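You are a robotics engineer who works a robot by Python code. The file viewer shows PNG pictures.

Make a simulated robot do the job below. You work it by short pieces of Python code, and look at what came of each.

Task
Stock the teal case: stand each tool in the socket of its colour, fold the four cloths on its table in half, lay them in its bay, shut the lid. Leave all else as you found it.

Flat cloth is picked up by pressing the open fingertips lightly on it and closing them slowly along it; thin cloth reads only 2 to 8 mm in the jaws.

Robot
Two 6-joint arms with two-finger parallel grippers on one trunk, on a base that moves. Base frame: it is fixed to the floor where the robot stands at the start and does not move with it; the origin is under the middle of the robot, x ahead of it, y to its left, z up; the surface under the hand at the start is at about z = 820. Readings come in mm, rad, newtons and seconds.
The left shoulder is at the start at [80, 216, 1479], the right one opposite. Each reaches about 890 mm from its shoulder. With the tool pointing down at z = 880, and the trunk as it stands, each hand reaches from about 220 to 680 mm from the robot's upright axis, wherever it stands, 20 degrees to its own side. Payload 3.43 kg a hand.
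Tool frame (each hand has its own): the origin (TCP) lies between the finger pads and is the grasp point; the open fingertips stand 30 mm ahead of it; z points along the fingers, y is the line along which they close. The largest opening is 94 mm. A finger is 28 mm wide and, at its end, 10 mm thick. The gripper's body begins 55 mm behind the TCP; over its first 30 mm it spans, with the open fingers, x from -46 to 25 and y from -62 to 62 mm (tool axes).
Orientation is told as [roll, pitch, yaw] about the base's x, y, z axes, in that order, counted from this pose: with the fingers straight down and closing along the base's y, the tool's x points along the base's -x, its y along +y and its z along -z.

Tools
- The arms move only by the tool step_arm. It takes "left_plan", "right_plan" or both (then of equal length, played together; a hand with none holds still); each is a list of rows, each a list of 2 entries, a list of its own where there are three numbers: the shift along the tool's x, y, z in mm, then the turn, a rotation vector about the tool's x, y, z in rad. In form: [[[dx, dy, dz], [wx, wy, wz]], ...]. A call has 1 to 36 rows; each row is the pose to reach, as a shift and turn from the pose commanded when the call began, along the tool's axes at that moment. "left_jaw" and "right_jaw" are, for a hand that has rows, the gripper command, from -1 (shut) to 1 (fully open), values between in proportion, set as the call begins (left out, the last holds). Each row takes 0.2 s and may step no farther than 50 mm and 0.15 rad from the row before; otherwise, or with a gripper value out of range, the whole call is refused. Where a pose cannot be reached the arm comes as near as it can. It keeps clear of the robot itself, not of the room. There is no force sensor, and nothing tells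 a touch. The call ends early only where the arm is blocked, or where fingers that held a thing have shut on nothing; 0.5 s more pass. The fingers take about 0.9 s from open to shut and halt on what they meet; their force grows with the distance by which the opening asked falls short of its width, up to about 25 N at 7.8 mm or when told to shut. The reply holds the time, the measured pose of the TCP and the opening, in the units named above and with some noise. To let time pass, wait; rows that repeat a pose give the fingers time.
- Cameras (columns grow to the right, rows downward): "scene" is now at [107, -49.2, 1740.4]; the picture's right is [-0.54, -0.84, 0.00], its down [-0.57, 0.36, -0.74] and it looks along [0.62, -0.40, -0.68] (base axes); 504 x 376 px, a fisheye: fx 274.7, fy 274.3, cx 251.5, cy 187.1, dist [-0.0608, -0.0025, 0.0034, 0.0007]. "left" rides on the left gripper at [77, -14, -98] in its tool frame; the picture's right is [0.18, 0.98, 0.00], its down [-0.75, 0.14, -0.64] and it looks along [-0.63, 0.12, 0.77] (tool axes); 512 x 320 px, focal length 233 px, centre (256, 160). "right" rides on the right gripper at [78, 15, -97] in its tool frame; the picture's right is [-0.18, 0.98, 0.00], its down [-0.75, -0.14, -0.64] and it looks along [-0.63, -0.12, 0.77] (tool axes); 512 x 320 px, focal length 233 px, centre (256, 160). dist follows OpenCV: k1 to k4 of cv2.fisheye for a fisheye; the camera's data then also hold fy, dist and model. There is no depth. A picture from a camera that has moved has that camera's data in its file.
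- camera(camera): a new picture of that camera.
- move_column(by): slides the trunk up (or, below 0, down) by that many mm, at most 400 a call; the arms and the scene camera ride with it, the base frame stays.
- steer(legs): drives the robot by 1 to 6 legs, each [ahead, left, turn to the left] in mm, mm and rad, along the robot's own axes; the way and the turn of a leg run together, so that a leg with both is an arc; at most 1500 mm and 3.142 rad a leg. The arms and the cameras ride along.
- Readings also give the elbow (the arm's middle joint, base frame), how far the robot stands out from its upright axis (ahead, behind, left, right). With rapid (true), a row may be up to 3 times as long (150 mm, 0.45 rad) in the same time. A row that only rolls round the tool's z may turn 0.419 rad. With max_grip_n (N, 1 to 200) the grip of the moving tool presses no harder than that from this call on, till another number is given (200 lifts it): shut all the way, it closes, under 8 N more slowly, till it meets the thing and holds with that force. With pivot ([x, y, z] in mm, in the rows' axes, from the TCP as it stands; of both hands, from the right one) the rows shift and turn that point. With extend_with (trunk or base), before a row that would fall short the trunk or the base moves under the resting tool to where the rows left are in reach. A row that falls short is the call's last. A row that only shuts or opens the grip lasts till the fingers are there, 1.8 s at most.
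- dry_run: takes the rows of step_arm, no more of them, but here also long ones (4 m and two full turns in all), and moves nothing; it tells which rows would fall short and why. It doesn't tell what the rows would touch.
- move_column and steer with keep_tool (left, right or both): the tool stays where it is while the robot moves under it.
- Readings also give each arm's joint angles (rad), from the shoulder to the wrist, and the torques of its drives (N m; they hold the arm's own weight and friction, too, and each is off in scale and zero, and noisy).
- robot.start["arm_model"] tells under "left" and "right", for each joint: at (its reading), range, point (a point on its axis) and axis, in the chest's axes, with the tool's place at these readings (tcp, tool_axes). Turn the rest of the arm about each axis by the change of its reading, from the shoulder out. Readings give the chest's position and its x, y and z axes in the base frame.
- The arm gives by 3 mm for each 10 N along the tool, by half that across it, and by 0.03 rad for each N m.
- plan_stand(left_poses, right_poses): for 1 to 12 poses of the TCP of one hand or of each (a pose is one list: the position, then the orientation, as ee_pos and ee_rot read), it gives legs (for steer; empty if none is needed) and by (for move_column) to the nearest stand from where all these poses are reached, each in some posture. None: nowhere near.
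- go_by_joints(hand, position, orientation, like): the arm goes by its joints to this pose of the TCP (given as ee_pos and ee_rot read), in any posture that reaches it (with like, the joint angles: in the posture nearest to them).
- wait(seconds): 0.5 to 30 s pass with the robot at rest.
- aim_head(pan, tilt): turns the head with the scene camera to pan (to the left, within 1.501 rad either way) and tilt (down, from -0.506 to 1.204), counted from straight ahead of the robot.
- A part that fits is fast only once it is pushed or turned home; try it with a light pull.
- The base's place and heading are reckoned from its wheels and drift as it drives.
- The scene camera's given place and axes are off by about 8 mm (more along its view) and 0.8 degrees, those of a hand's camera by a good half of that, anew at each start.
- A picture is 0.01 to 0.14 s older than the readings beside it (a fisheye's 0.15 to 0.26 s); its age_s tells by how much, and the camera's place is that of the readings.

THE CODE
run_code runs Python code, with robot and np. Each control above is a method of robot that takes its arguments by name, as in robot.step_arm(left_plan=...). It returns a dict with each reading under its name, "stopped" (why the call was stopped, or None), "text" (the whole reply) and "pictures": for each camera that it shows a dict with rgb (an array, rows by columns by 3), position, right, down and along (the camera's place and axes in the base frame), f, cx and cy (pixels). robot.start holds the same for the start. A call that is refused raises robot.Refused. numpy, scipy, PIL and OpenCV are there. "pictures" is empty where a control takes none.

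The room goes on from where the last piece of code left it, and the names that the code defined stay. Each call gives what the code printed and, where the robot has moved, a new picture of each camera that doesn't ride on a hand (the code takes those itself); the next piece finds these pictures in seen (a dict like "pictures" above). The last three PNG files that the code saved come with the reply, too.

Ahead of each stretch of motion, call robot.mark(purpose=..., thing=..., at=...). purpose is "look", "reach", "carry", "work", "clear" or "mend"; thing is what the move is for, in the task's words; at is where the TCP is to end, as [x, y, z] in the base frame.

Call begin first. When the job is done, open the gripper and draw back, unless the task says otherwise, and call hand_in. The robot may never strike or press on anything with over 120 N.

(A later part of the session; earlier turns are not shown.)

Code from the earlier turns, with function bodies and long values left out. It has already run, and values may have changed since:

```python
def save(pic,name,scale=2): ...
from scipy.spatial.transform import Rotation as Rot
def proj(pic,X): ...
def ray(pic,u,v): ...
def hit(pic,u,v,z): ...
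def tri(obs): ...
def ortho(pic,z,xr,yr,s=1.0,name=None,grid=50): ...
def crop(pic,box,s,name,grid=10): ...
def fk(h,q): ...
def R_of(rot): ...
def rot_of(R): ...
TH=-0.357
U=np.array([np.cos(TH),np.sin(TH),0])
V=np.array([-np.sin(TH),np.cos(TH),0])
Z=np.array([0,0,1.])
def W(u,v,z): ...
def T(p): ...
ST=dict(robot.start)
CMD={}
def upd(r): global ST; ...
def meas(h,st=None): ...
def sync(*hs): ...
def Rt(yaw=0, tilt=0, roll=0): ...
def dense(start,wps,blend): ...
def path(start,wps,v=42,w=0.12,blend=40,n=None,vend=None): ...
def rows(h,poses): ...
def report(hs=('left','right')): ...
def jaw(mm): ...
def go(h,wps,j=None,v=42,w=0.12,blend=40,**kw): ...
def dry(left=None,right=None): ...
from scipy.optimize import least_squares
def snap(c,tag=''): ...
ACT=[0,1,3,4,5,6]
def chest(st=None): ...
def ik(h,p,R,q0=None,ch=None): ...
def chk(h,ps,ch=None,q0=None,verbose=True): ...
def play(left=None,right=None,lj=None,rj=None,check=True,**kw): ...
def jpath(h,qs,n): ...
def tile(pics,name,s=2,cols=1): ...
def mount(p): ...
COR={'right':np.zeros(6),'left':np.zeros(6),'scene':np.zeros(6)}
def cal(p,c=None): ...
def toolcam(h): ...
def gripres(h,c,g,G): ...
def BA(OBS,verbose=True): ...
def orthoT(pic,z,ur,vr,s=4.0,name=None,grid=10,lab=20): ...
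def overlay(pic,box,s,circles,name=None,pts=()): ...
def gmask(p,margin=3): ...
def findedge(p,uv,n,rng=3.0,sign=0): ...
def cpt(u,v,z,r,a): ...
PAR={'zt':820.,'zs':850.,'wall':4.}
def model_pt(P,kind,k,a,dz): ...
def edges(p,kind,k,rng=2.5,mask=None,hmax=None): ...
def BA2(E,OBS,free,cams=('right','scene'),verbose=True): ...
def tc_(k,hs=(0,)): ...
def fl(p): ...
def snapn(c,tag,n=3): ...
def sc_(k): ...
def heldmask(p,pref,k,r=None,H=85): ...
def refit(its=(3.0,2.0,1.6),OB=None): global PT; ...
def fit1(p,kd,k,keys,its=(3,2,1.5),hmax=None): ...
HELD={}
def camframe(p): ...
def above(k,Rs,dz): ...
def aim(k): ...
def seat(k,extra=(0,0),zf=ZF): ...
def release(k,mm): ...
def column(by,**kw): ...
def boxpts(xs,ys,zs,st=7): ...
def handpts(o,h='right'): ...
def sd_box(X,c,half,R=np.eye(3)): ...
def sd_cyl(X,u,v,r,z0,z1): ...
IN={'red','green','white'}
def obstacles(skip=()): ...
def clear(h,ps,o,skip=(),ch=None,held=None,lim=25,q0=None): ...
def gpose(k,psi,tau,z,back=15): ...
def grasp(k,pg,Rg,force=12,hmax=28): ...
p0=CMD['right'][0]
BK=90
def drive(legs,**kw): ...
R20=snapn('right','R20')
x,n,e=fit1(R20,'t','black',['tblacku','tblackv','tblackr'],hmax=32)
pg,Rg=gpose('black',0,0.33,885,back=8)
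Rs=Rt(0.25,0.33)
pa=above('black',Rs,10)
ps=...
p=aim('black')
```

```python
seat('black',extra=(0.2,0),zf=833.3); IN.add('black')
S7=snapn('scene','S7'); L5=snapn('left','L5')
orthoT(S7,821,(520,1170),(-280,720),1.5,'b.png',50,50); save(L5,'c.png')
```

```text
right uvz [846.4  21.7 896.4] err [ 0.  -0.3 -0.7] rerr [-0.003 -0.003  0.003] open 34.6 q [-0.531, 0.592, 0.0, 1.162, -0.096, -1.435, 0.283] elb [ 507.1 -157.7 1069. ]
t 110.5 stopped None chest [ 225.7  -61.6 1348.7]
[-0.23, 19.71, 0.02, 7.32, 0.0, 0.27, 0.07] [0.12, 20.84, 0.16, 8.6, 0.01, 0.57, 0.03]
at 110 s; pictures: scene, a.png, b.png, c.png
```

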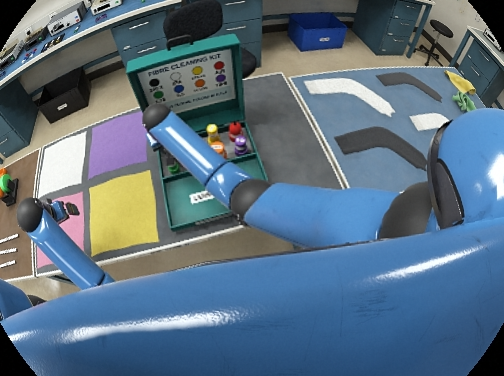

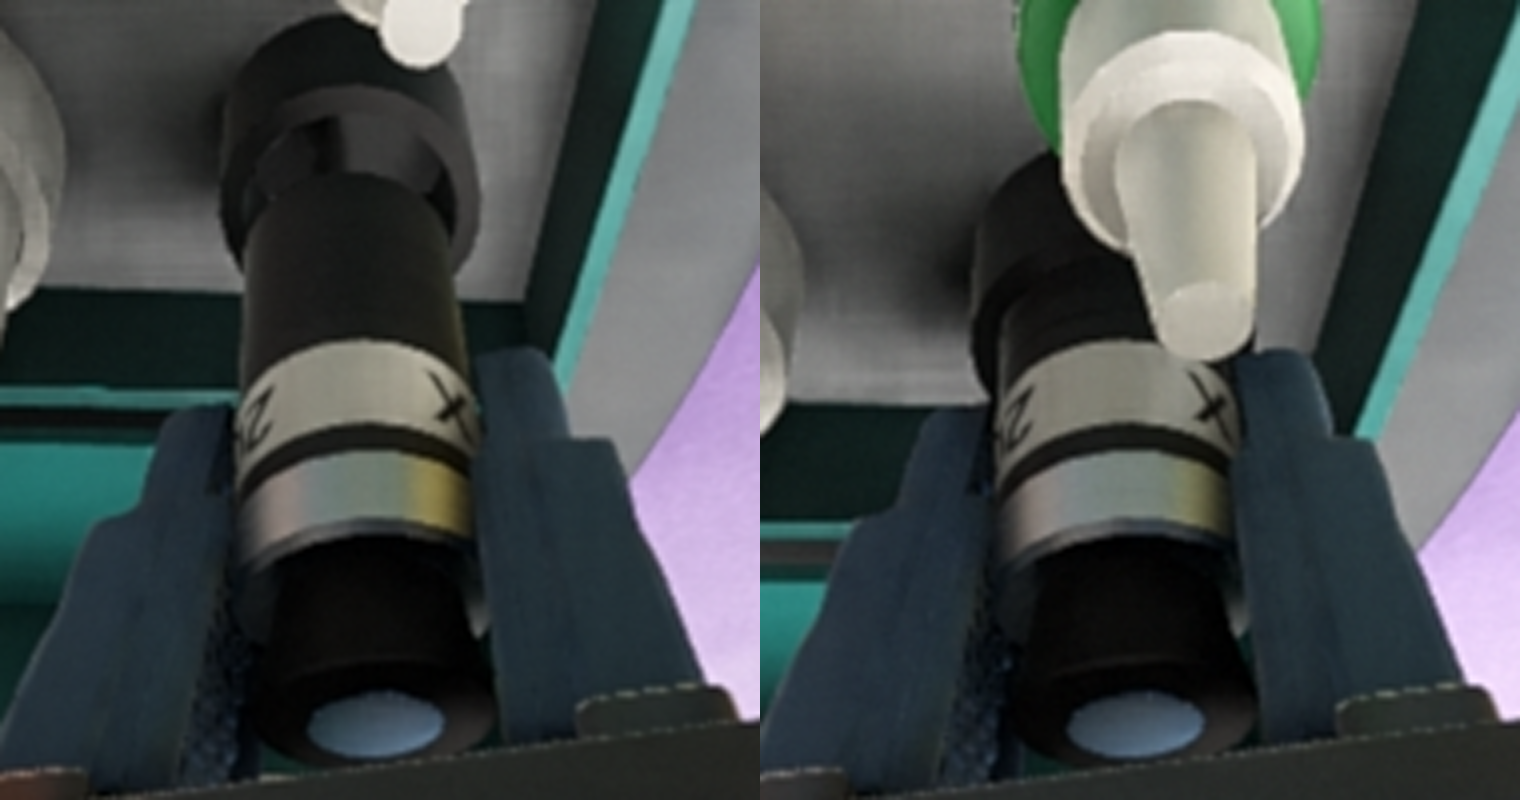

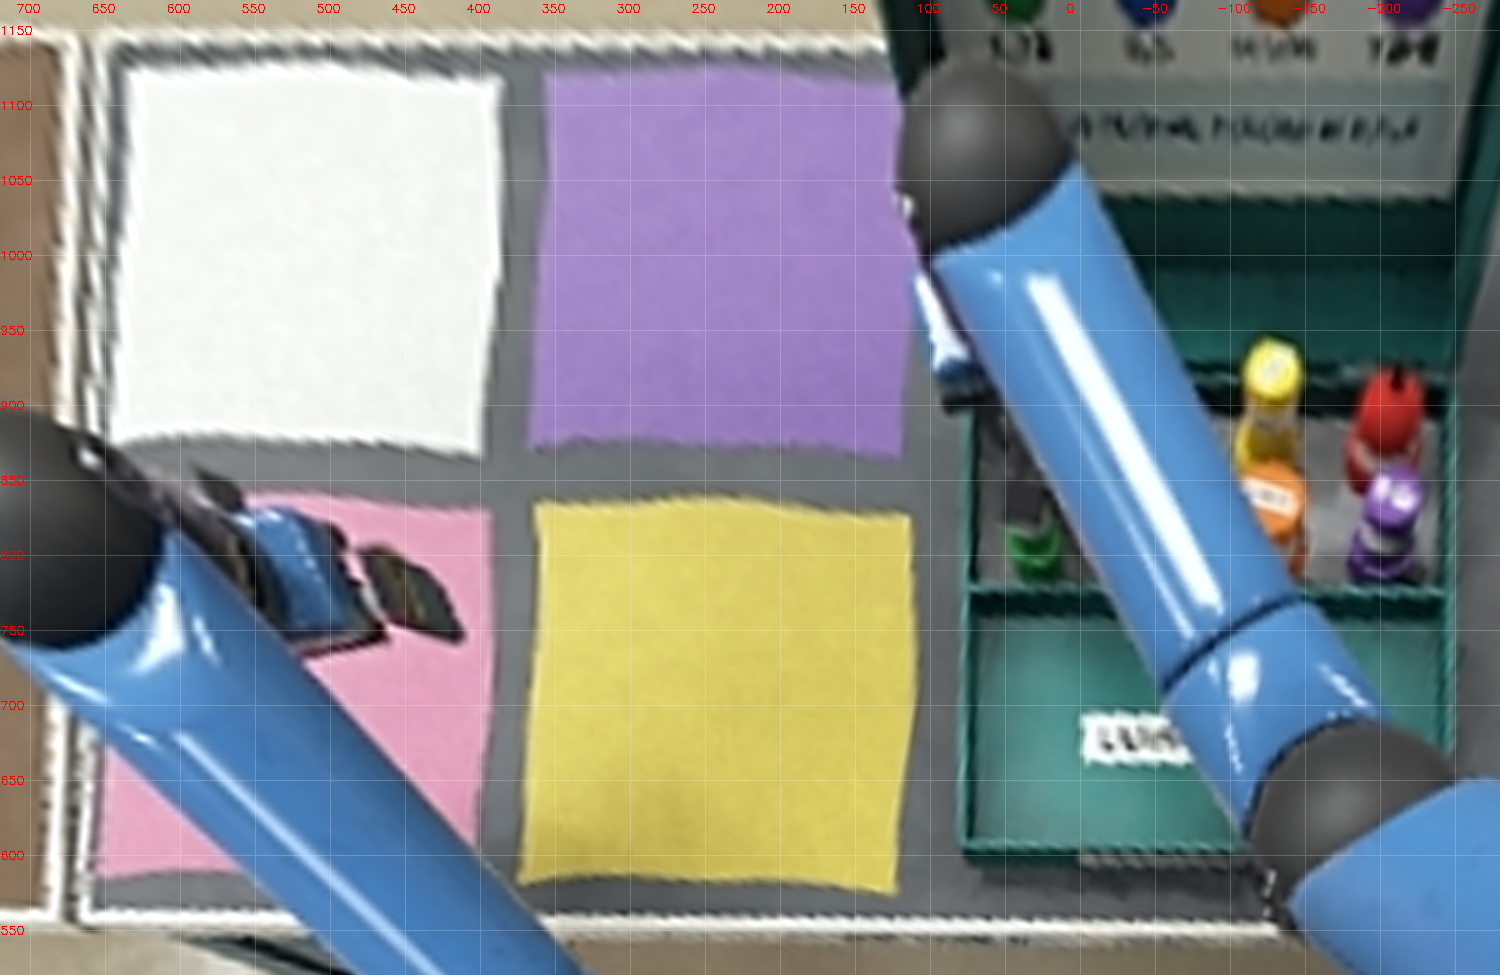

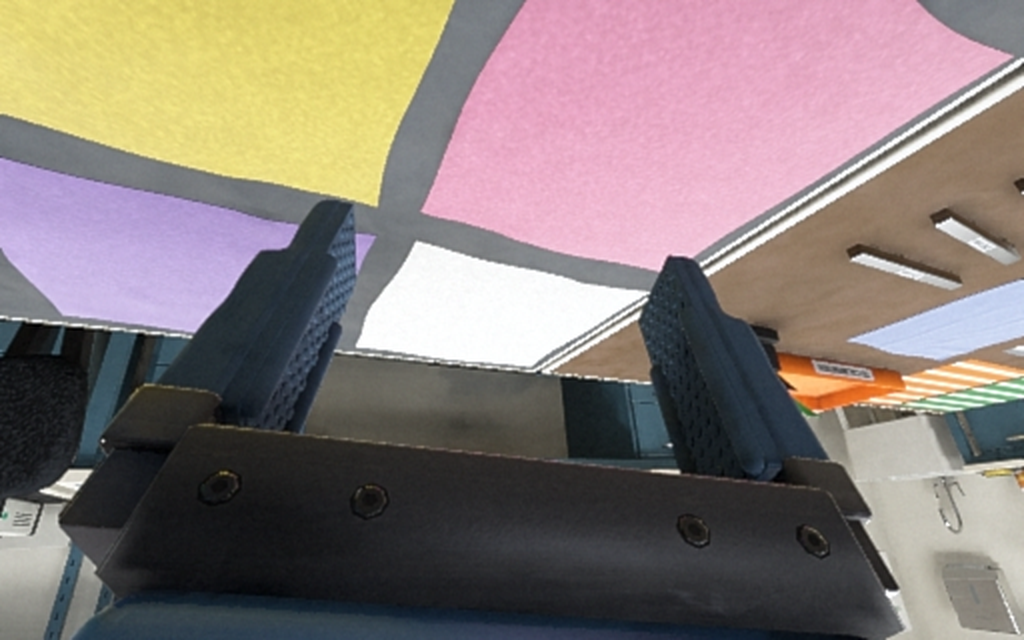

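```python
def Rc(psi,lean=0.,side=0.):
    return Rot.from_rotvec(-lean*V).as_matrix()@Rot.from_rotvec(side*U).as_matrix()@Rt(psi,0)
PL,PR=-np.pi/2,np.pi/2
c,C=chest()
def seedq(h,psi): 
    return [0,0.3,0,1.6,0,-1.7,psi] if h=='left' else [0,0.3,0,1.6,0,-1.7,-psi]
for cz in (1400,1440):
  ch=(W(225,217,cz),C); print('chest',cz)
  for name,u,vc,z,ln in [('yellow',705,243,851,0),('ylift',705,243,1000,0.25),('pink',708,522,851,0),('plift',708,522,1000,0.25),('touch',725,-88,985,0.3),('lay',613,-88,890,0.7)]:
    o=[]
    for h,s,psi in (('left',1,PL),('right',-1,PR),('right',-1,PL)):
        q,e,pts=ik(h,W(u,vc+s*105,z),Rc(psi,ln),seedq(h,psi),ch); o.append('%s e%.0f %s'%(h[0],e,np.round(q[ACT],2)))
    print(name,' | '.join(o))
for n,vc in (('purple',240),('white',515)):
    r=robot.plan_stand(left_poses=[fl(W(1000,vc+105,851))+fl(rot_of(Rc(PL)))],right_poses=[fl(W(1000,vc-105,851))+fl(rot_of(Rc(PL)))]); print(n,r['text'].replace('\n',' '))
crop(L5,(20,80,260,300),6,'a.png'); crop(L5,(260,80,500,320),6,'b.png')
orthoT(snapn('scene','S7b'),861,(560,800),(-270,100),3.5,'c.png')
```

```text
chest 1400
yellow l e0 [-0.22  0.15  1.56 -0.   -1.71 -1.36] | r e0 [-0.32  0.18  1.52  0.   -1.7  -1.24] | r e0 [-0.32  0.18  1.52  0.   -1.7   1.9 ]
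ylift l e0 [-0.24  0.12  2.07 -0.06 -1.94 -1.36] | r e0 [-0.37  0.15  2.03 -0.1  -1.94 -1.24] | r e0 [-0.37  0.15  2.03 -0.1  -1.94  1.9 ]
pink l e0 [ 0.44  0.26  1.42 -0.   -1.68 -2.02] | r e0 [-0.79  0.76  0.59  0.   -1.35 -0.77] | r e0 [-0.79  0.76  0.59  0.   -1.35  2.37]
plift l e0 [ 0.49  0.23  1.92  0.13 -1.93 -2.01] | r e0 [-0.86  0.59  1.34 -0.19 -1.77 -0.76] | r e0 [-0.86  0.59  1.34 -0.19 -1.77  2.39]
touch l e0 [-0.86  0.61  1.26 -0.23 -1.67 -0.76] | r e0 [ 0.5   0.22  1.88  0.15 -1.83 -2.01] | r e0 [ 0.51  0.22  1.88  0.15 -1.83  1.13]
lay l e0 [-1.17  0.27  1.37 -0.65 -1.37 -0.36] | r e0 [ 0.85 -0.26  1.97  0.53 -1.24 -2.46] | r e0 [ 0.85 -0.26  1.97  0.53 -1.24  0.68]
chest 1440
yellow l e0 [-0.22  0.16  1.43 -0.   -1.59 -1.36] | r e0 [-0.32  0.19  1.39  0.   -1.58 -1.24] | r e0 [-0.32  0.19  1.39  0.   -1.58  1.9 ]
ylift l e0 [-0.24  0.07  1.99 -0.06 -1.82 -1.35] | r e0 [-0.37  0.11  1.95 -0.09 -1.82 -1.23] | r e0 [-0.37  0.11  1.95 -0.09 -1.82  1.91]
pink l e0 [ 0.44  0.27  1.28 -0.   -1.55 -2.02] | r e7 [-0.79  0.88  0.22  0.   -1.07 -0.77] | r e7 [-0.79  0.88  0.22  0.   -1.07  2.37]
plift l e0 [ 0.49  0.18  1.85  0.12 -1.81 -2.03] | r e0 [-0.86  0.57  1.25 -0.19 -1.66 -0.73] | r e0 [-0.86  0.57  1.25 -0.19 -1.66  2.41]
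touch l e0 [-0.86  0.59  1.16 -0.23 -1.55 -0.73] | r e0 [ 0.5   0.18  1.79  0.14 -1.71 -2.03] | r e0 [ 0.51  0.18  1.79  0.14 -1.71  1.11]
lay l e0 [-1.17  0.29  1.22 -0.67 -1.27 -0.28] | r e0 [ 0.85 -0.26  1.84  0.56 -1.14 -2.53] | r e0 [ 0.85 -0.26  1.84  0.56 -1.14  0.61]
purple legs: [[150.0, 225.0, 0.0]] by: -100.0
white legs: None by: None
at 110 s; pictures: scene, a.png, b.png, c.png
```

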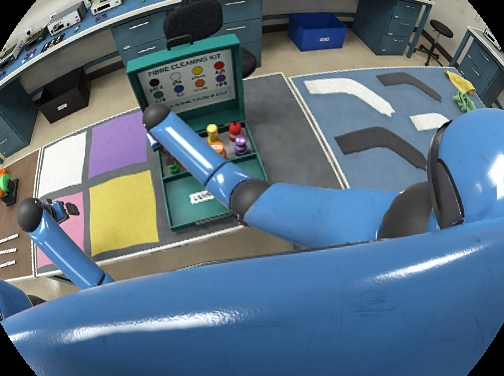

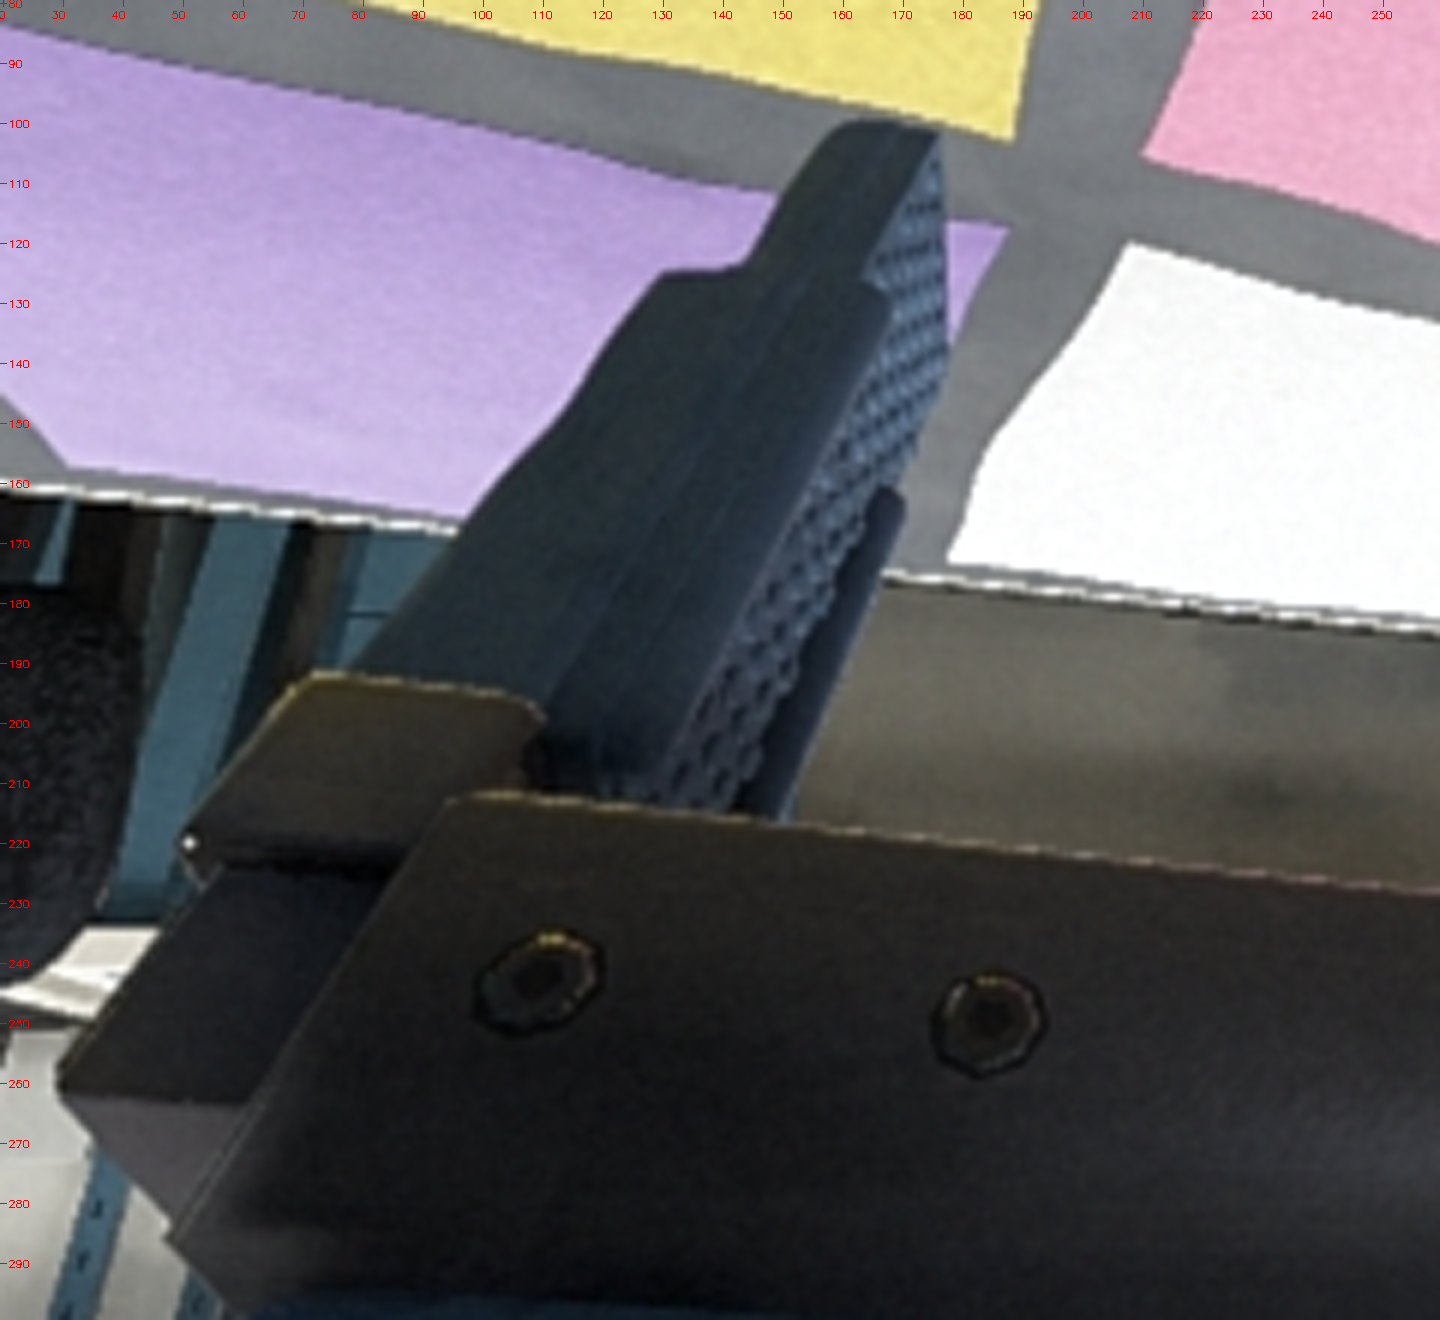

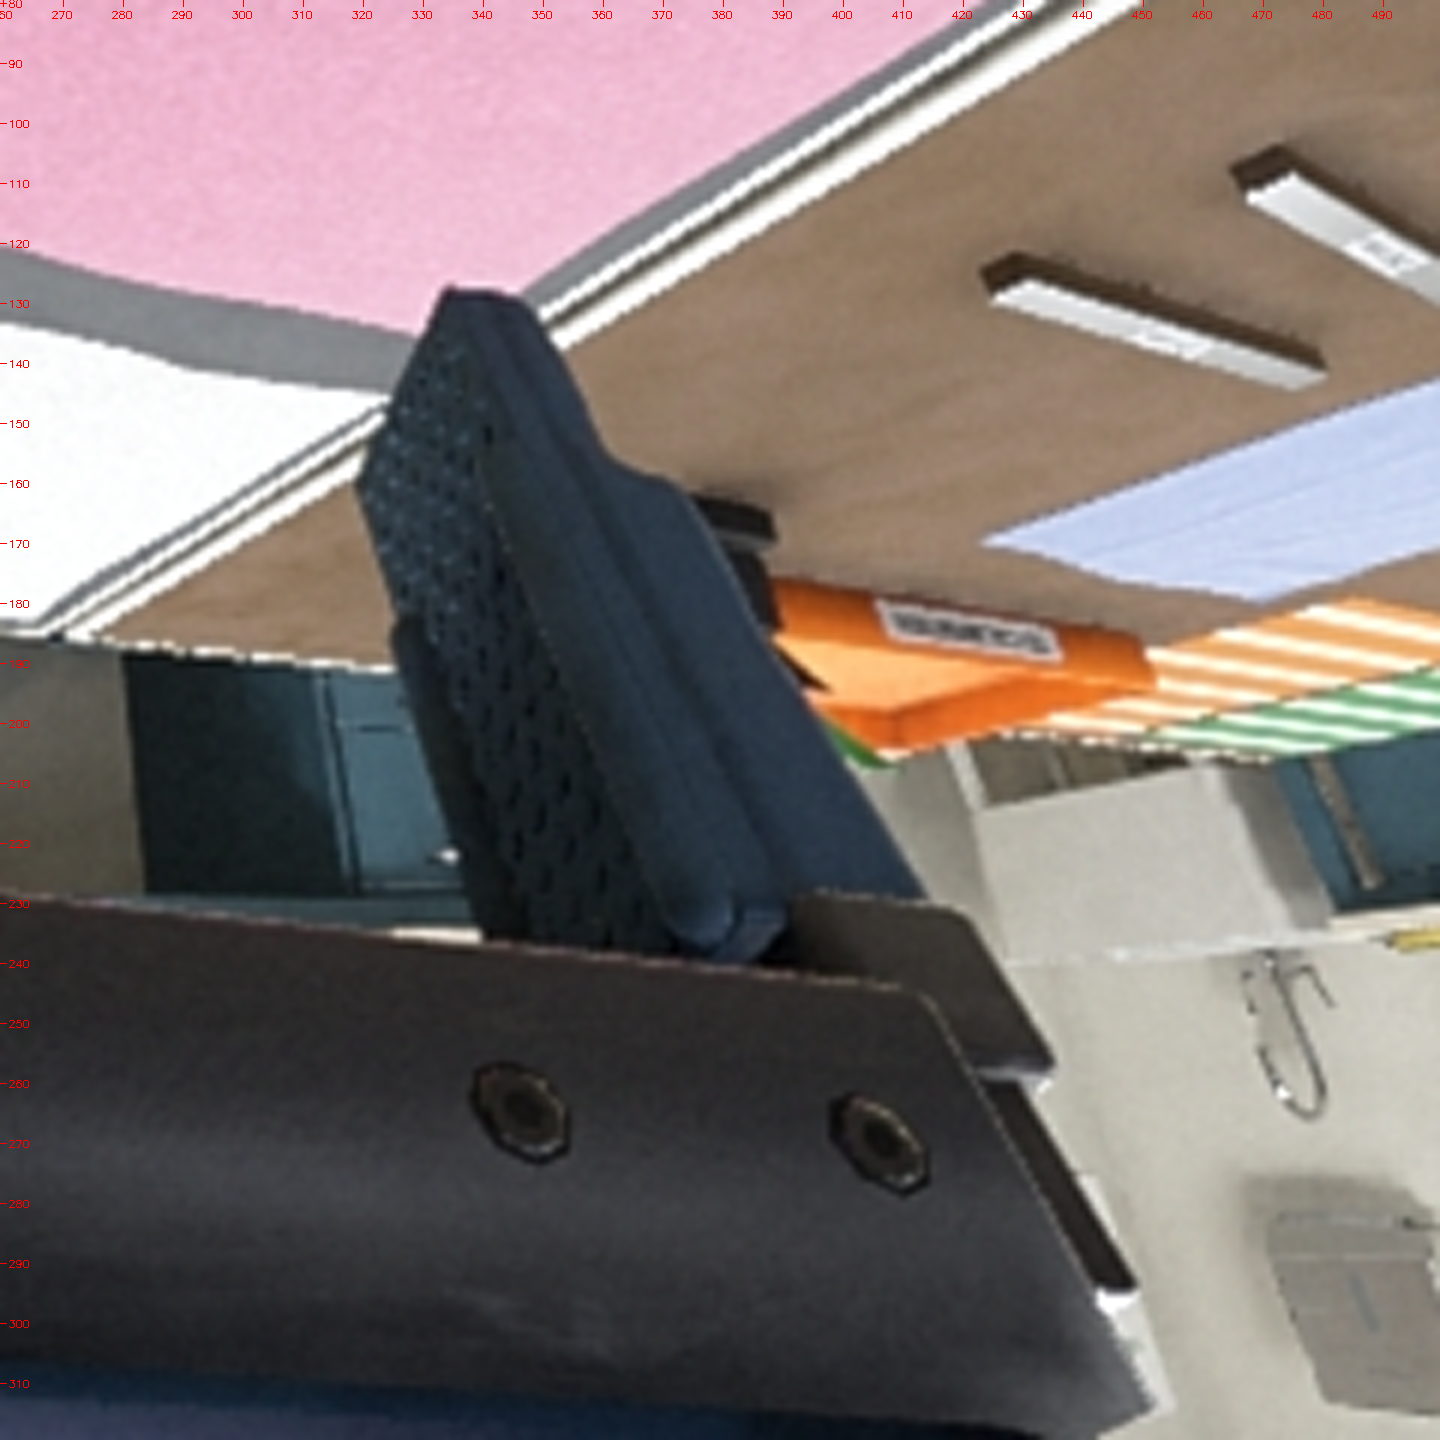

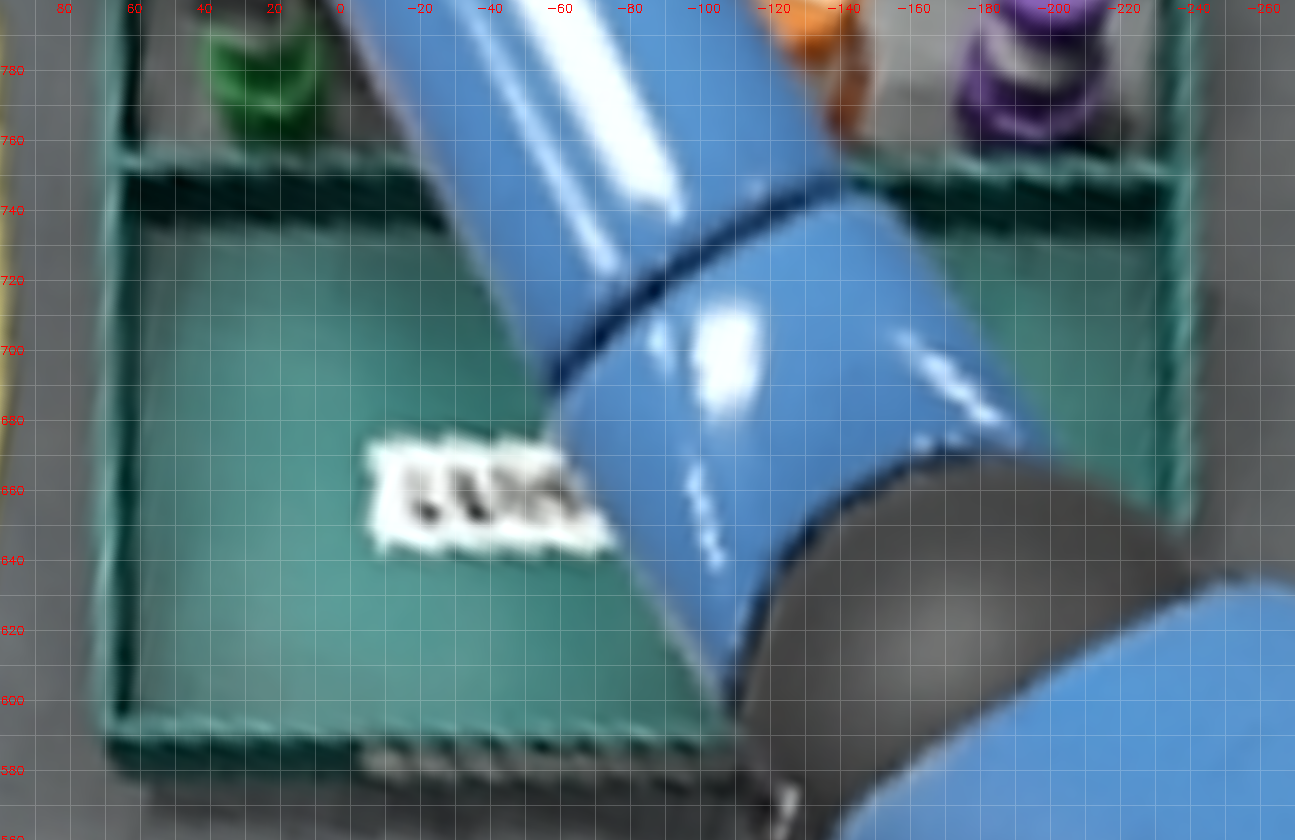

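```python
GL=[(334,127.3),(319,160.3),(176.2,100.7),(177.2,142.5),(109.5,243.3),(184.3,250.2),(346.3,265),(406,270.2)]
gg=np.array([13.62,29.55,47.55,24.29,-63.81,21.48,39.1])
s=least_squares(lambda c:np.concatenate([gripres('left',c,gg,GL)/0.5,c[:3]/4,c[3:]/0.006]),np.zeros(6)); COR['left']=s.x; print(s.x,s.fun[:16]*0.5)
for n,uv in [('yellow far left',(188.2,102.8)),('pink far right',(209.7,105.2)),('purple near left',(187.3,117.2)),('white near right',(207.3,119.7)),('white far right',(177.3,172.5))]:
    print(n,T(hit(cal(L5),*uv,822)))
def pair(u,vc,z,ln,hw=105,pr=PL,ul=0): return (W(u+ul,vc+hw,z),Rc(PL,ln)),(W(u-ul,vc-hw,z),Rc(pr,ln))
def emu(keys,stand,pr):
    c,C=chest(); d=c-W(*stand)
    Ls=[];Rs_=[]
    for k in keys:
        a,b=pair(*k,pr=pr); Ls.append((a[0]+d,a[1])); Rs_.append((b[0]+d,b[1]))
    return dry(Ls,Rs_)
for stand in ((225,217,1400),(225,190,1380),(200,190,1360),(225,90,1420)):
  for pr in (PL,PR):
    keys=[(705,stand[1],950,0.1),(705,243,851,0),(705,243,990,0.25),(725,-88,985,0.3),(613,-88,890,0.7)]
    if stand[1]>150: keys+=[(700,243,960,0.2),(708,522,851,0),(708,522,990,0.25)]
    print(stand,round(pr,1),emu(keys,stand,pr)[:420].replace('\n',' | '))
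```

```text
[ 1.451 -4.776  1.318 -0.001 -0.002  0.003] [-0.292  0.163 -0.625  0.293  0.17   1.364  0.732 -1.968 -0.267  0.192 -0.074  0.023  0.335 -0.201  0.037 -0.069]
yellow far left [825.1 358.4 822. ]
pink far right [819.1 388.  822. ]
purple near left [860.8 364.  822. ]
white near right [856.3 394.4 822. ]
white far right [1100.8  386.1  822. ]
(225, 217, 1400) -1.6 left hand would fall short: row 5, 6 (row 5: the arm would meet the robot's body; short by 78.0 mm and 0.244 rad; another posture of the arm reaches the last pose; with extend_with the robot looks for a place from which the rows are in reach) | right hand would fall short: row 5, 6, 7, 8 (row 5: the arm would meet the robot's body; short by 9.0 mm and 0.017 rad; another posture of the arm reaches the last pose; with ex
(225, 217, 1400) 1.6 left hand would fall short: row 5, 6 (row 5: the arm would meet the robot's body; short by 78.0 mm and 0.244 rad; another posture of the arm reaches the last pose; with extend_with the robot looks for a place from which the rows are in reach) | right hand would fall short: row 5, 6, 7, 8 (row 5: the arm would meet the robot's body; short by 9.0 mm and 0.017 rad; another posture of the arm reaches the last pose; with ex
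(225, 190, 1380) -1.6 left hand would fall short: row 5, 6 (row 5: the arm would meet the robot's body; short by 64.0 mm and 0.192 rad; another posture of the arm reaches the last pose; with extend_with the robot looks for a place from which the rows are in reach) | right hand would fall short: row 5, 6 (row 5: the arm would meet the robot's body; short by 20.0 mm and 0.052 rad; another posture of the arm reaches the last pose; with extend_
(225, 190, 1380) 1.6 left hand would fall short: row 5, 6 (row 5: the arm would meet the robot's body; short by 64.0 mm and 0.192 rad; another posture of the arm reaches the last pose; with extend_with the robot looks for a place from which the rows are in reach) | right hand would fall short: row 5, 6 (row 5: the arm would meet the robot's body; short by 20.0 mm and 0.052 rad; another posture of the arm reaches the last pose; with extend_
(200, 190, 1360) -1.6 left hand would fall short: row 5 (row 5: the arm would meet the robot's body; short by 44.0 mm and 0.14 rad; another posture of the arm reaches the last pose; with extend_with the robot looks for a place from which the rows are in reach)
(200, 190, 1360) 1.6 left hand would fall short: row 5 (row 5: the arm would meet the robot's body; short by 44.0 mm and 0.14 rad; another posture of the arm reaches the last pose; with extend_with the robot looks for a place from which the rows are in reach)
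(225, 90, 1420) -1.6 right hand would fall short: row 5 (row 5: the arm would meet the robot's body; short by 9.0 mm and 0.017 rad; the last pose is in reach with the trunk moved by 100.0 mm; with extend_with the robot looks for a place from which the rows are in reach)
(225, 90, 1420) 1.6 right hand would fall short: row 5 (row 5: the arm would meet the robot's body; short by 9.0 mm and 0.017 rad; the last pose is in reach with the trunk moved by 100.0 mm; with extend_with the robot looks for a place from which the rows are in reach)
at 110 s; pictures: scene
```

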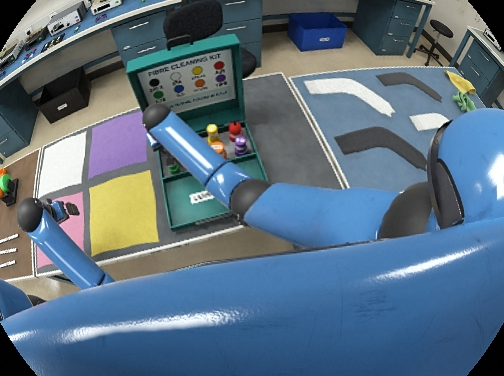

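```python
for stand in ((190,70,1420),(190,40,1420),(170,70,1420),(210,40,1440)):
    keys=[(705,stand[1],950,0.1),(705,243,851,0),(705,243,990,0.2),(725,-88,985,0.3),(613,-88,890,0.7),(590,-88,950,0.6)]
    print(stand,emu(keys,stand,PR)[:420].replace('\n',' | '))
```

```text
(190, 70, 1420) every row is in reach
(190, 40, 1420) every row is in reach
(170, 70, 1420) every row is in reach
(210, 40, 1440) every row is in reach
at 110 s; pictures: scene
```

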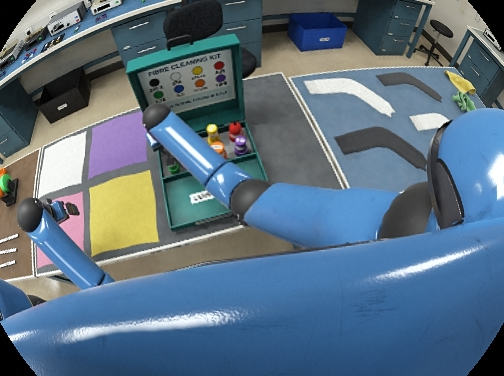

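```python
def both(wl,wr,v=42,w=0.13,blend=40,n=None):
    a=path(CMD['left'],wl,v,w,blend); b=path(CMD['right'],wr,v,w,blend); N=n or max(len(a),len(b))
    return path(CMD['left'],wl,v,w,blend,n=N),path(CMD['right'],wr,v,w,blend,n=N)
def standto(u,v,**kw):
    x,y,hdg=ST['robot x, y, heading']; d=W(u,v,0)[:2]-[x,y]; c_,s_=np.cos(hdg),np.sin(hdg)
    return drive([[float(c_*d[0]+s_*d[1]),float(-s_*d[0]+c_*d[1]),0.]],**kw)
release('black',48)
column(71)
off=W(195,55,0)-np.array(list(ST['robot x, y, heading'][:2])+[0])
a,b=pair(703,243,950,0,pr=PR)
pl,pr=both([(a[0]-off,a[1])],[(CMD['right'][0]+W(-60,0,15),Rt(0.6,0.25)),(b[0]-off,b[1])],w=0.14)
clear('right',pr,46); print(len(pl),dry(pl,pr))
robot.mark(purpose="reach",thing="yellow cloth",at=fl(a[0]))
play(pl,pr,lj=46,rj=46)
standto(195,55)
r=upd(robot.aim_head(pan=0.1,tilt=0.95))
S8=snapn('scene','S8'); L6=snapn('left','L6'); R21=snapn('right','R21')
orthoT(S8,822,(520,1170),(-280,720),1.5,'a.png',50,50); tile([L6,R21],'b.png')
```

```text
left uvz [ 648.1  368.8 1059.4] err [0. 0. 0.] rerr [0. 0. 0.] open 94.0 q [0.55, 0.051, 0.0, 2.251, -0.002, -1.854, -0.3] elb [ 351.1  183.3 1060. ]
right uvz [846.7  21.7 966.2] err [0. 0. 0.] rerr [0. 0. 0.] open 48.6 q [-0.529, 0.597, 0.0, 1.152, -0.089, -1.435, 0.281] elb [ 508.  -157.4 1141. ]
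t 112.6 stopped None chest [ 225.4  -61.7 1419.6]
ikerr 0.0 q [-0.61  0.48  1.19 -0.07 -1.81 -0.96] [-0.53  0.58  1.39  0.04 -1.47  0.23] {'fing-lid': (25, 0), 'fing-green': (11, 12), 'fing-black': (17, 0), 'body-lid': (22, 0)}
15 every row is in reach
left uvz [731.6 233.  951.1] err [ 0.9 -0.2  1.1] rerr [ 0.002 -0.004  0.001] open 45.9 q [0.175, 0.244, 0.0, 1.693, -0.003, -1.934, -1.751] elb [ 426.  177. 1077.]
right uvz [730.9  23.4 950.4] err [0.2 0.2 0.4] rerr [0.    0.    0.001] open 45.6 q [-0.609, 0.487, 0.0, 1.323, 0.0, -1.81, -0.955] elb [ 471.7 -160.2 1117. ]
t 116.1 stopped None chest [ 225.9  -61.6 1419.5]
left uvz [701.8 347.5 951.6] err [0. 0. 0.] rerr [0. 0. 0.] open 45.9 q [0.175, 0.246, 0.0, 1.691, -0.002, -1.937, -1.751] elb [ 396.6  293.1 1077. ]
right uvz [702.3 137.6 950.1] err [0. 0. 0.] rerr [0. 0. 0.] open 45.6 q [-0.609, 0.487, 0.0, 1.321, 0.0, -1.808, -0.953] elb [ 443.3  -43.9 1117. ]
t 117.7 stopped None chest [ 197.3   50.2 1419.5]
base [195.2  56.9   0. ] 0.007000000000000006 [560.0, 350.0, 390.0, 320.0]
at 119 s; pictures: scene, a.png, b.png
```

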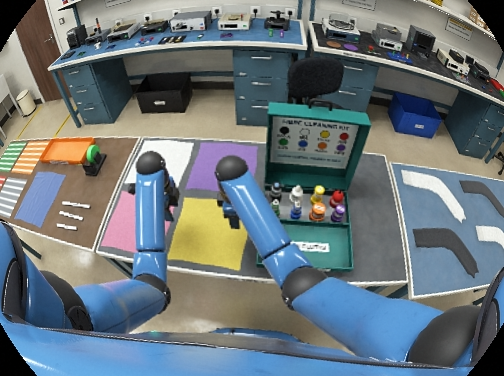

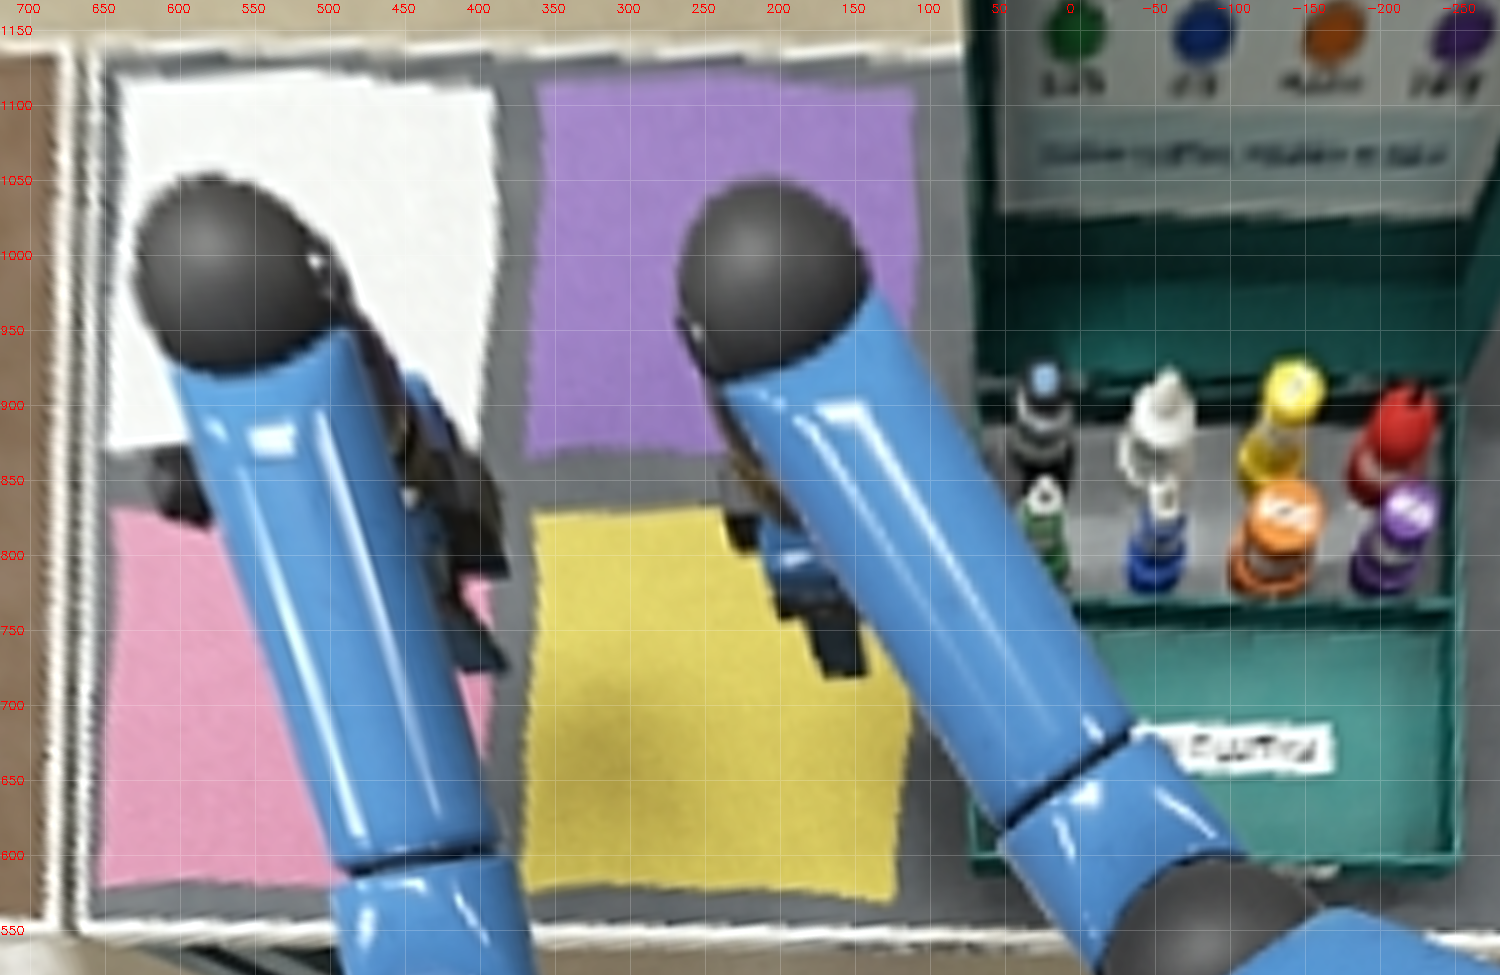

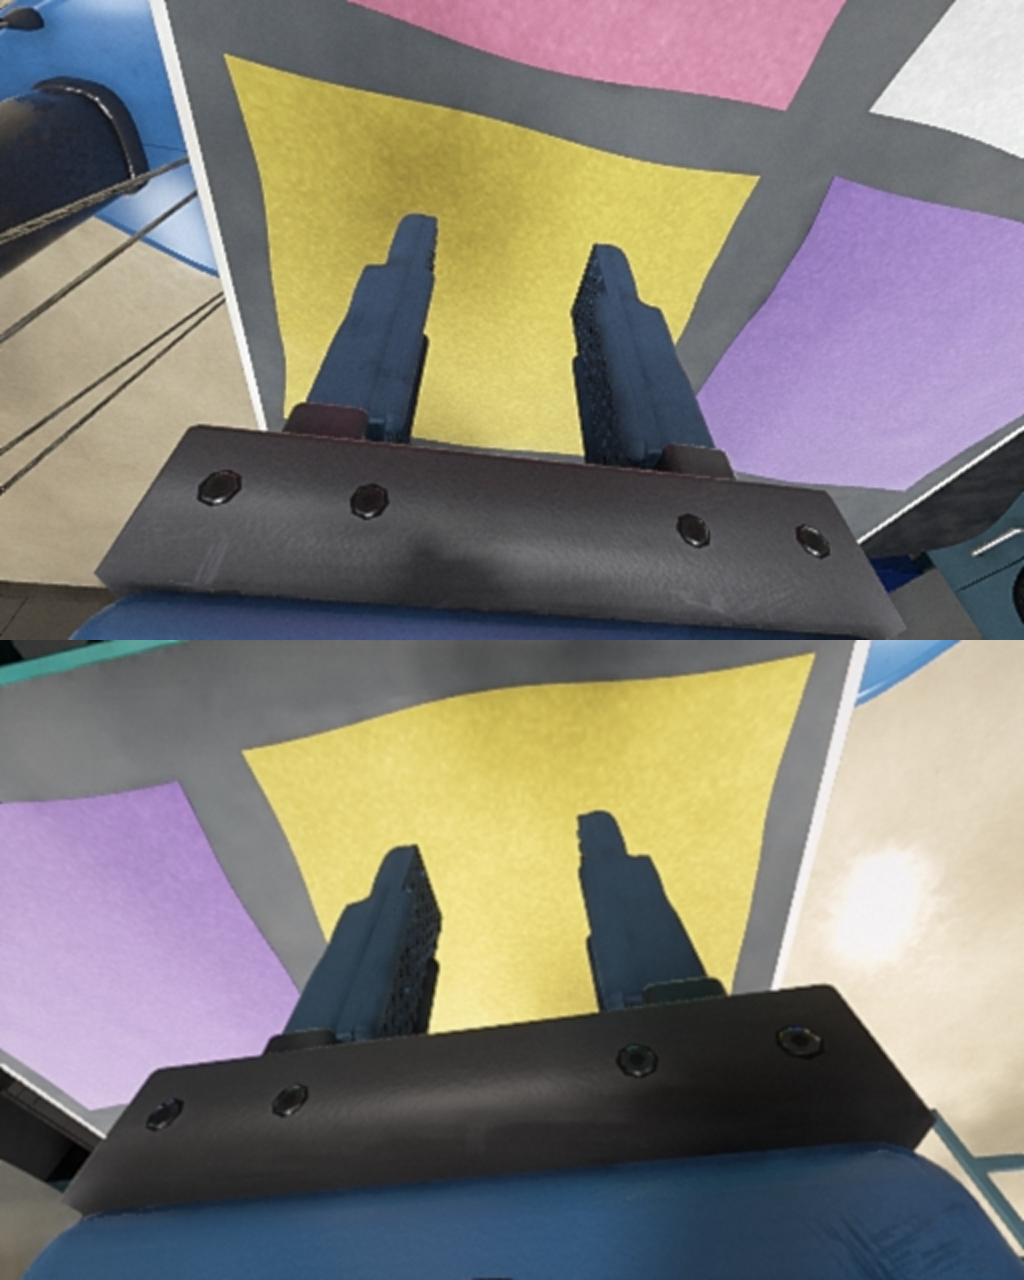

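```python
tile([orthoT(p,822,(540,900),(60,420),2.2,None,10,50) for p in (L6,R21)],'a.png',1,2)
for p,uvs in ((L6,[(111.5,26.5),(380,87.7),(417,88),(434,55),(393,54.5)]),(R21,[(120.5,54.7),(406.5,6),(88.7,70.3)])):
    print([T(hit(cal(p),*uv,822)).tolist() for uv in uvs])
print(ST['left_joint torques'],ST['right_joint torques'])
```

```text
[[574.5, 367.3, 822.0], [824.5, 360.1, 822.0], [860.7, 366.6, 822.0], [856.7, 397.4, 822.0], [819.9, 390.9, 822.0]]
[[819.8, 111.3, 822.0], [570.7, 119.6, 822.0], [857.4, 118.6, 822.0]]
[-0.89, 14.57, 0.23, 8.37, 0.04, -0.25, -0.03] [-0.24, 18.06, 0.26, 7.68, 0.1, 0.1, 0.07]
at 119 s; pictures: a.png
```

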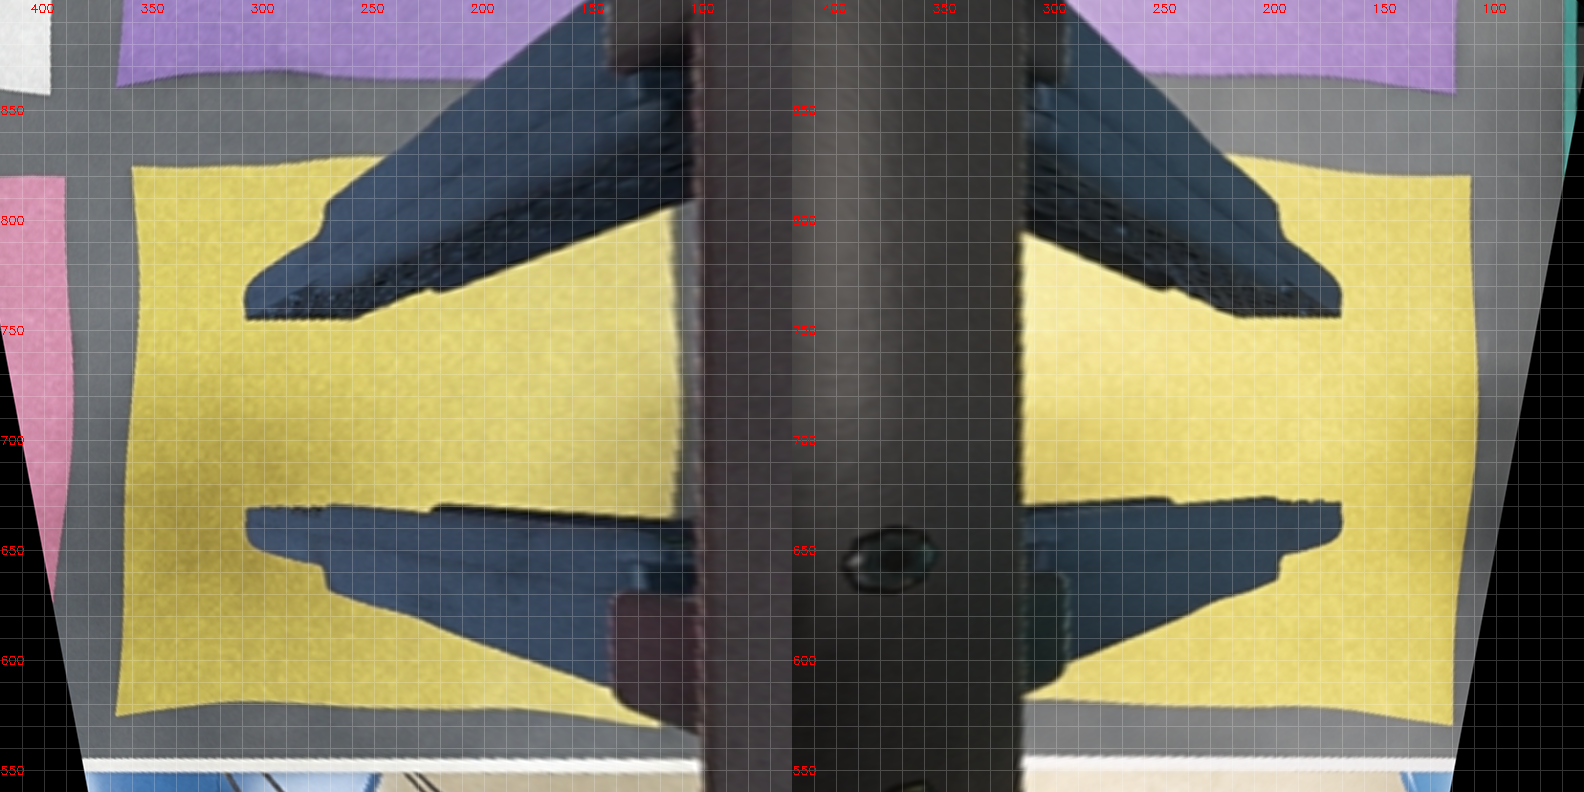

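```python
def tq(n=4):
    out=[]
    return np.array(ST['left_joint torques']),np.array(ST['right_joint torques'])
gl,gr=W(701,340,852),W(697,129,852)
RL,RR=Rc(PL),Rc(PR)
robot.mark(purpose="reach",thing="yellow cloth",at=fl(gl))
pl=path(CMD['left'],[(gl+Z*10,RL)],n=3)+[(gl+Z*3,RL),(gl,RL)]
pr=path(CMD['right'],[(gr+Z*10,RR)],n=3)+[(gr+Z*3,RR),(gr,RR)]
play(pl,pr); print(tq())
L7=snapn('left','L7'); R22=snapn('right','R22'); tile([L7,R22],'b.png')
```

```text
left uvz [700.5 341.4 851.6] err [-0.5  1.4 -0.4] rerr [ 0.003  0.001 -0.002] open 45.9 q [0.157, 0.213, 0.0, 1.422, -0.002, -1.637, -1.74] elb [ 385.7  287.9 1073. ]
right uvz [696.8 130.6 852.6] err [-0.2  1.6  0.6] rerr [0.    0.    0.001] open 45.6 q [-0.6, 0.464, 0.0, 1.054, 0.0, -1.517, -0.962] elb [ 438.1  -50.1 1112. ]
t 120.5 stopped None chest [ 196.5   53.7 1419.5]
(array([-0.77, 14.58,  0.18,  8.2 ,  0.16, -0.13, -0.11]), array([-0.36, 17.17,  0.18,  7.62,  0.1 ,  0.  ,  0.02]))
at 120 s; pictures: scene, b.png
```

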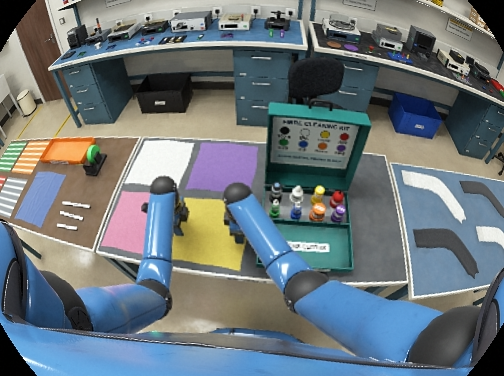

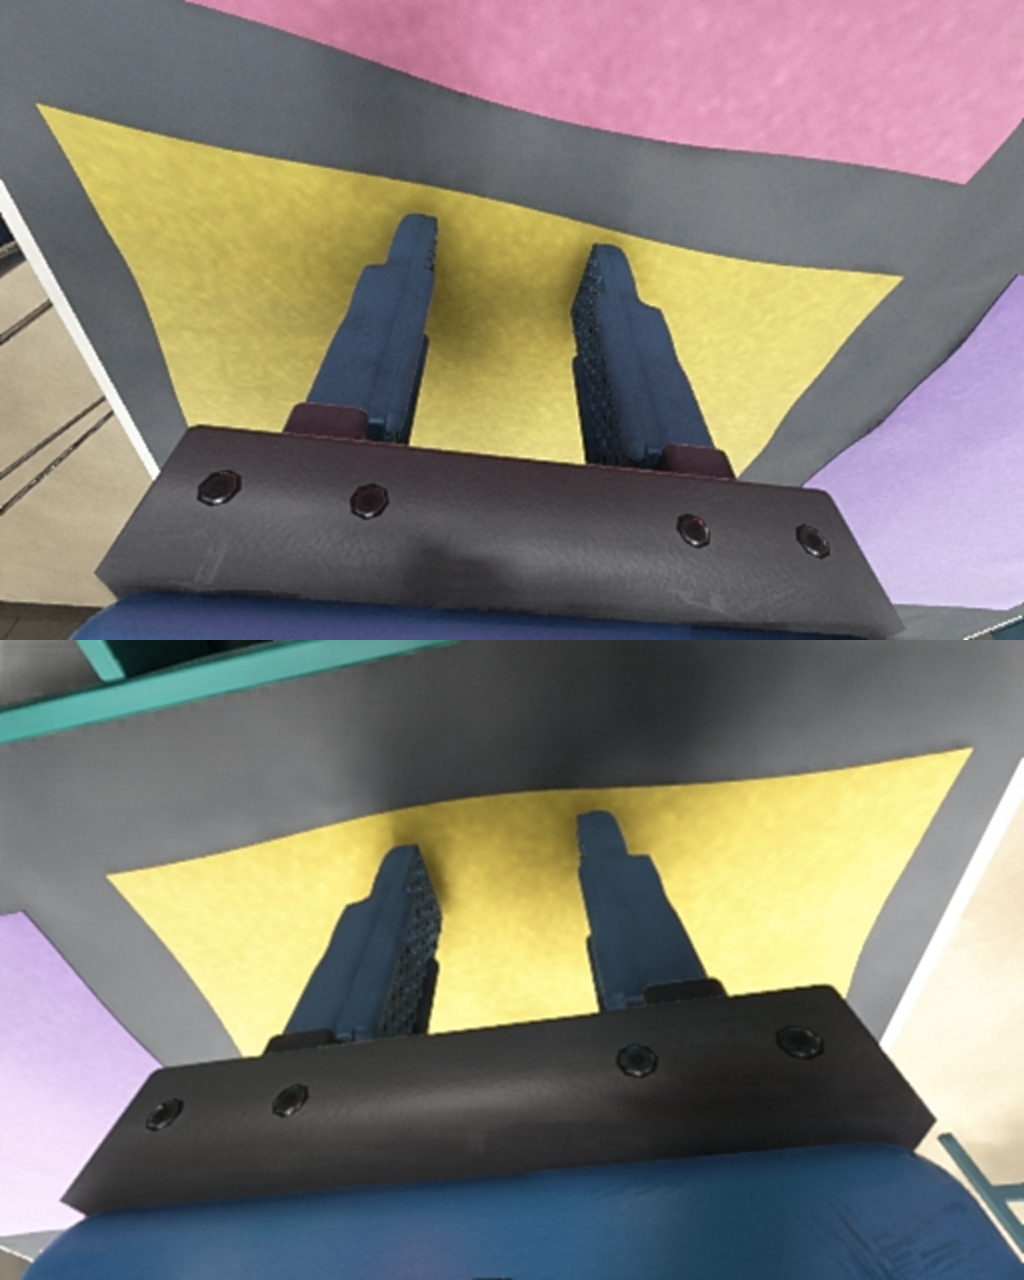

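```python
play([(gl-Z*2.5,RL)],[(gr-Z*2.5,RR)]); print(tq())
```

```text
left uvz [700.5 341.4 851. ] err [-0.5  1.4  1.5] rerr [ 0.002 -0.001 -0.002] open 45.9 q [0.157, 0.215, 0.0, 1.417, -0.002, -1.632, -1.74] elb [ 386.6  288.3 1074. ]
right uvz [696.6 130.6 851.1] err [-0.4  1.6  1.6] rerr [0.    0.    0.001] open 45.6 q [-0.6, 0.466, 0.0, 1.042, 0.0, -1.508, -0.962] elb [ 439.1  -49.7 1113. ]
t 120.9 stopped None chest [ 195.5   53.2 1419.7]
(array([ 0.15, 13.34, -0.57,  5.75,  0.02, -0.23, -0.04]), array([-0.48, 16.86,  0.2 ,  6.36,  0.13,  0.14,  0.12]))
at 121 s; pictures: scene
```

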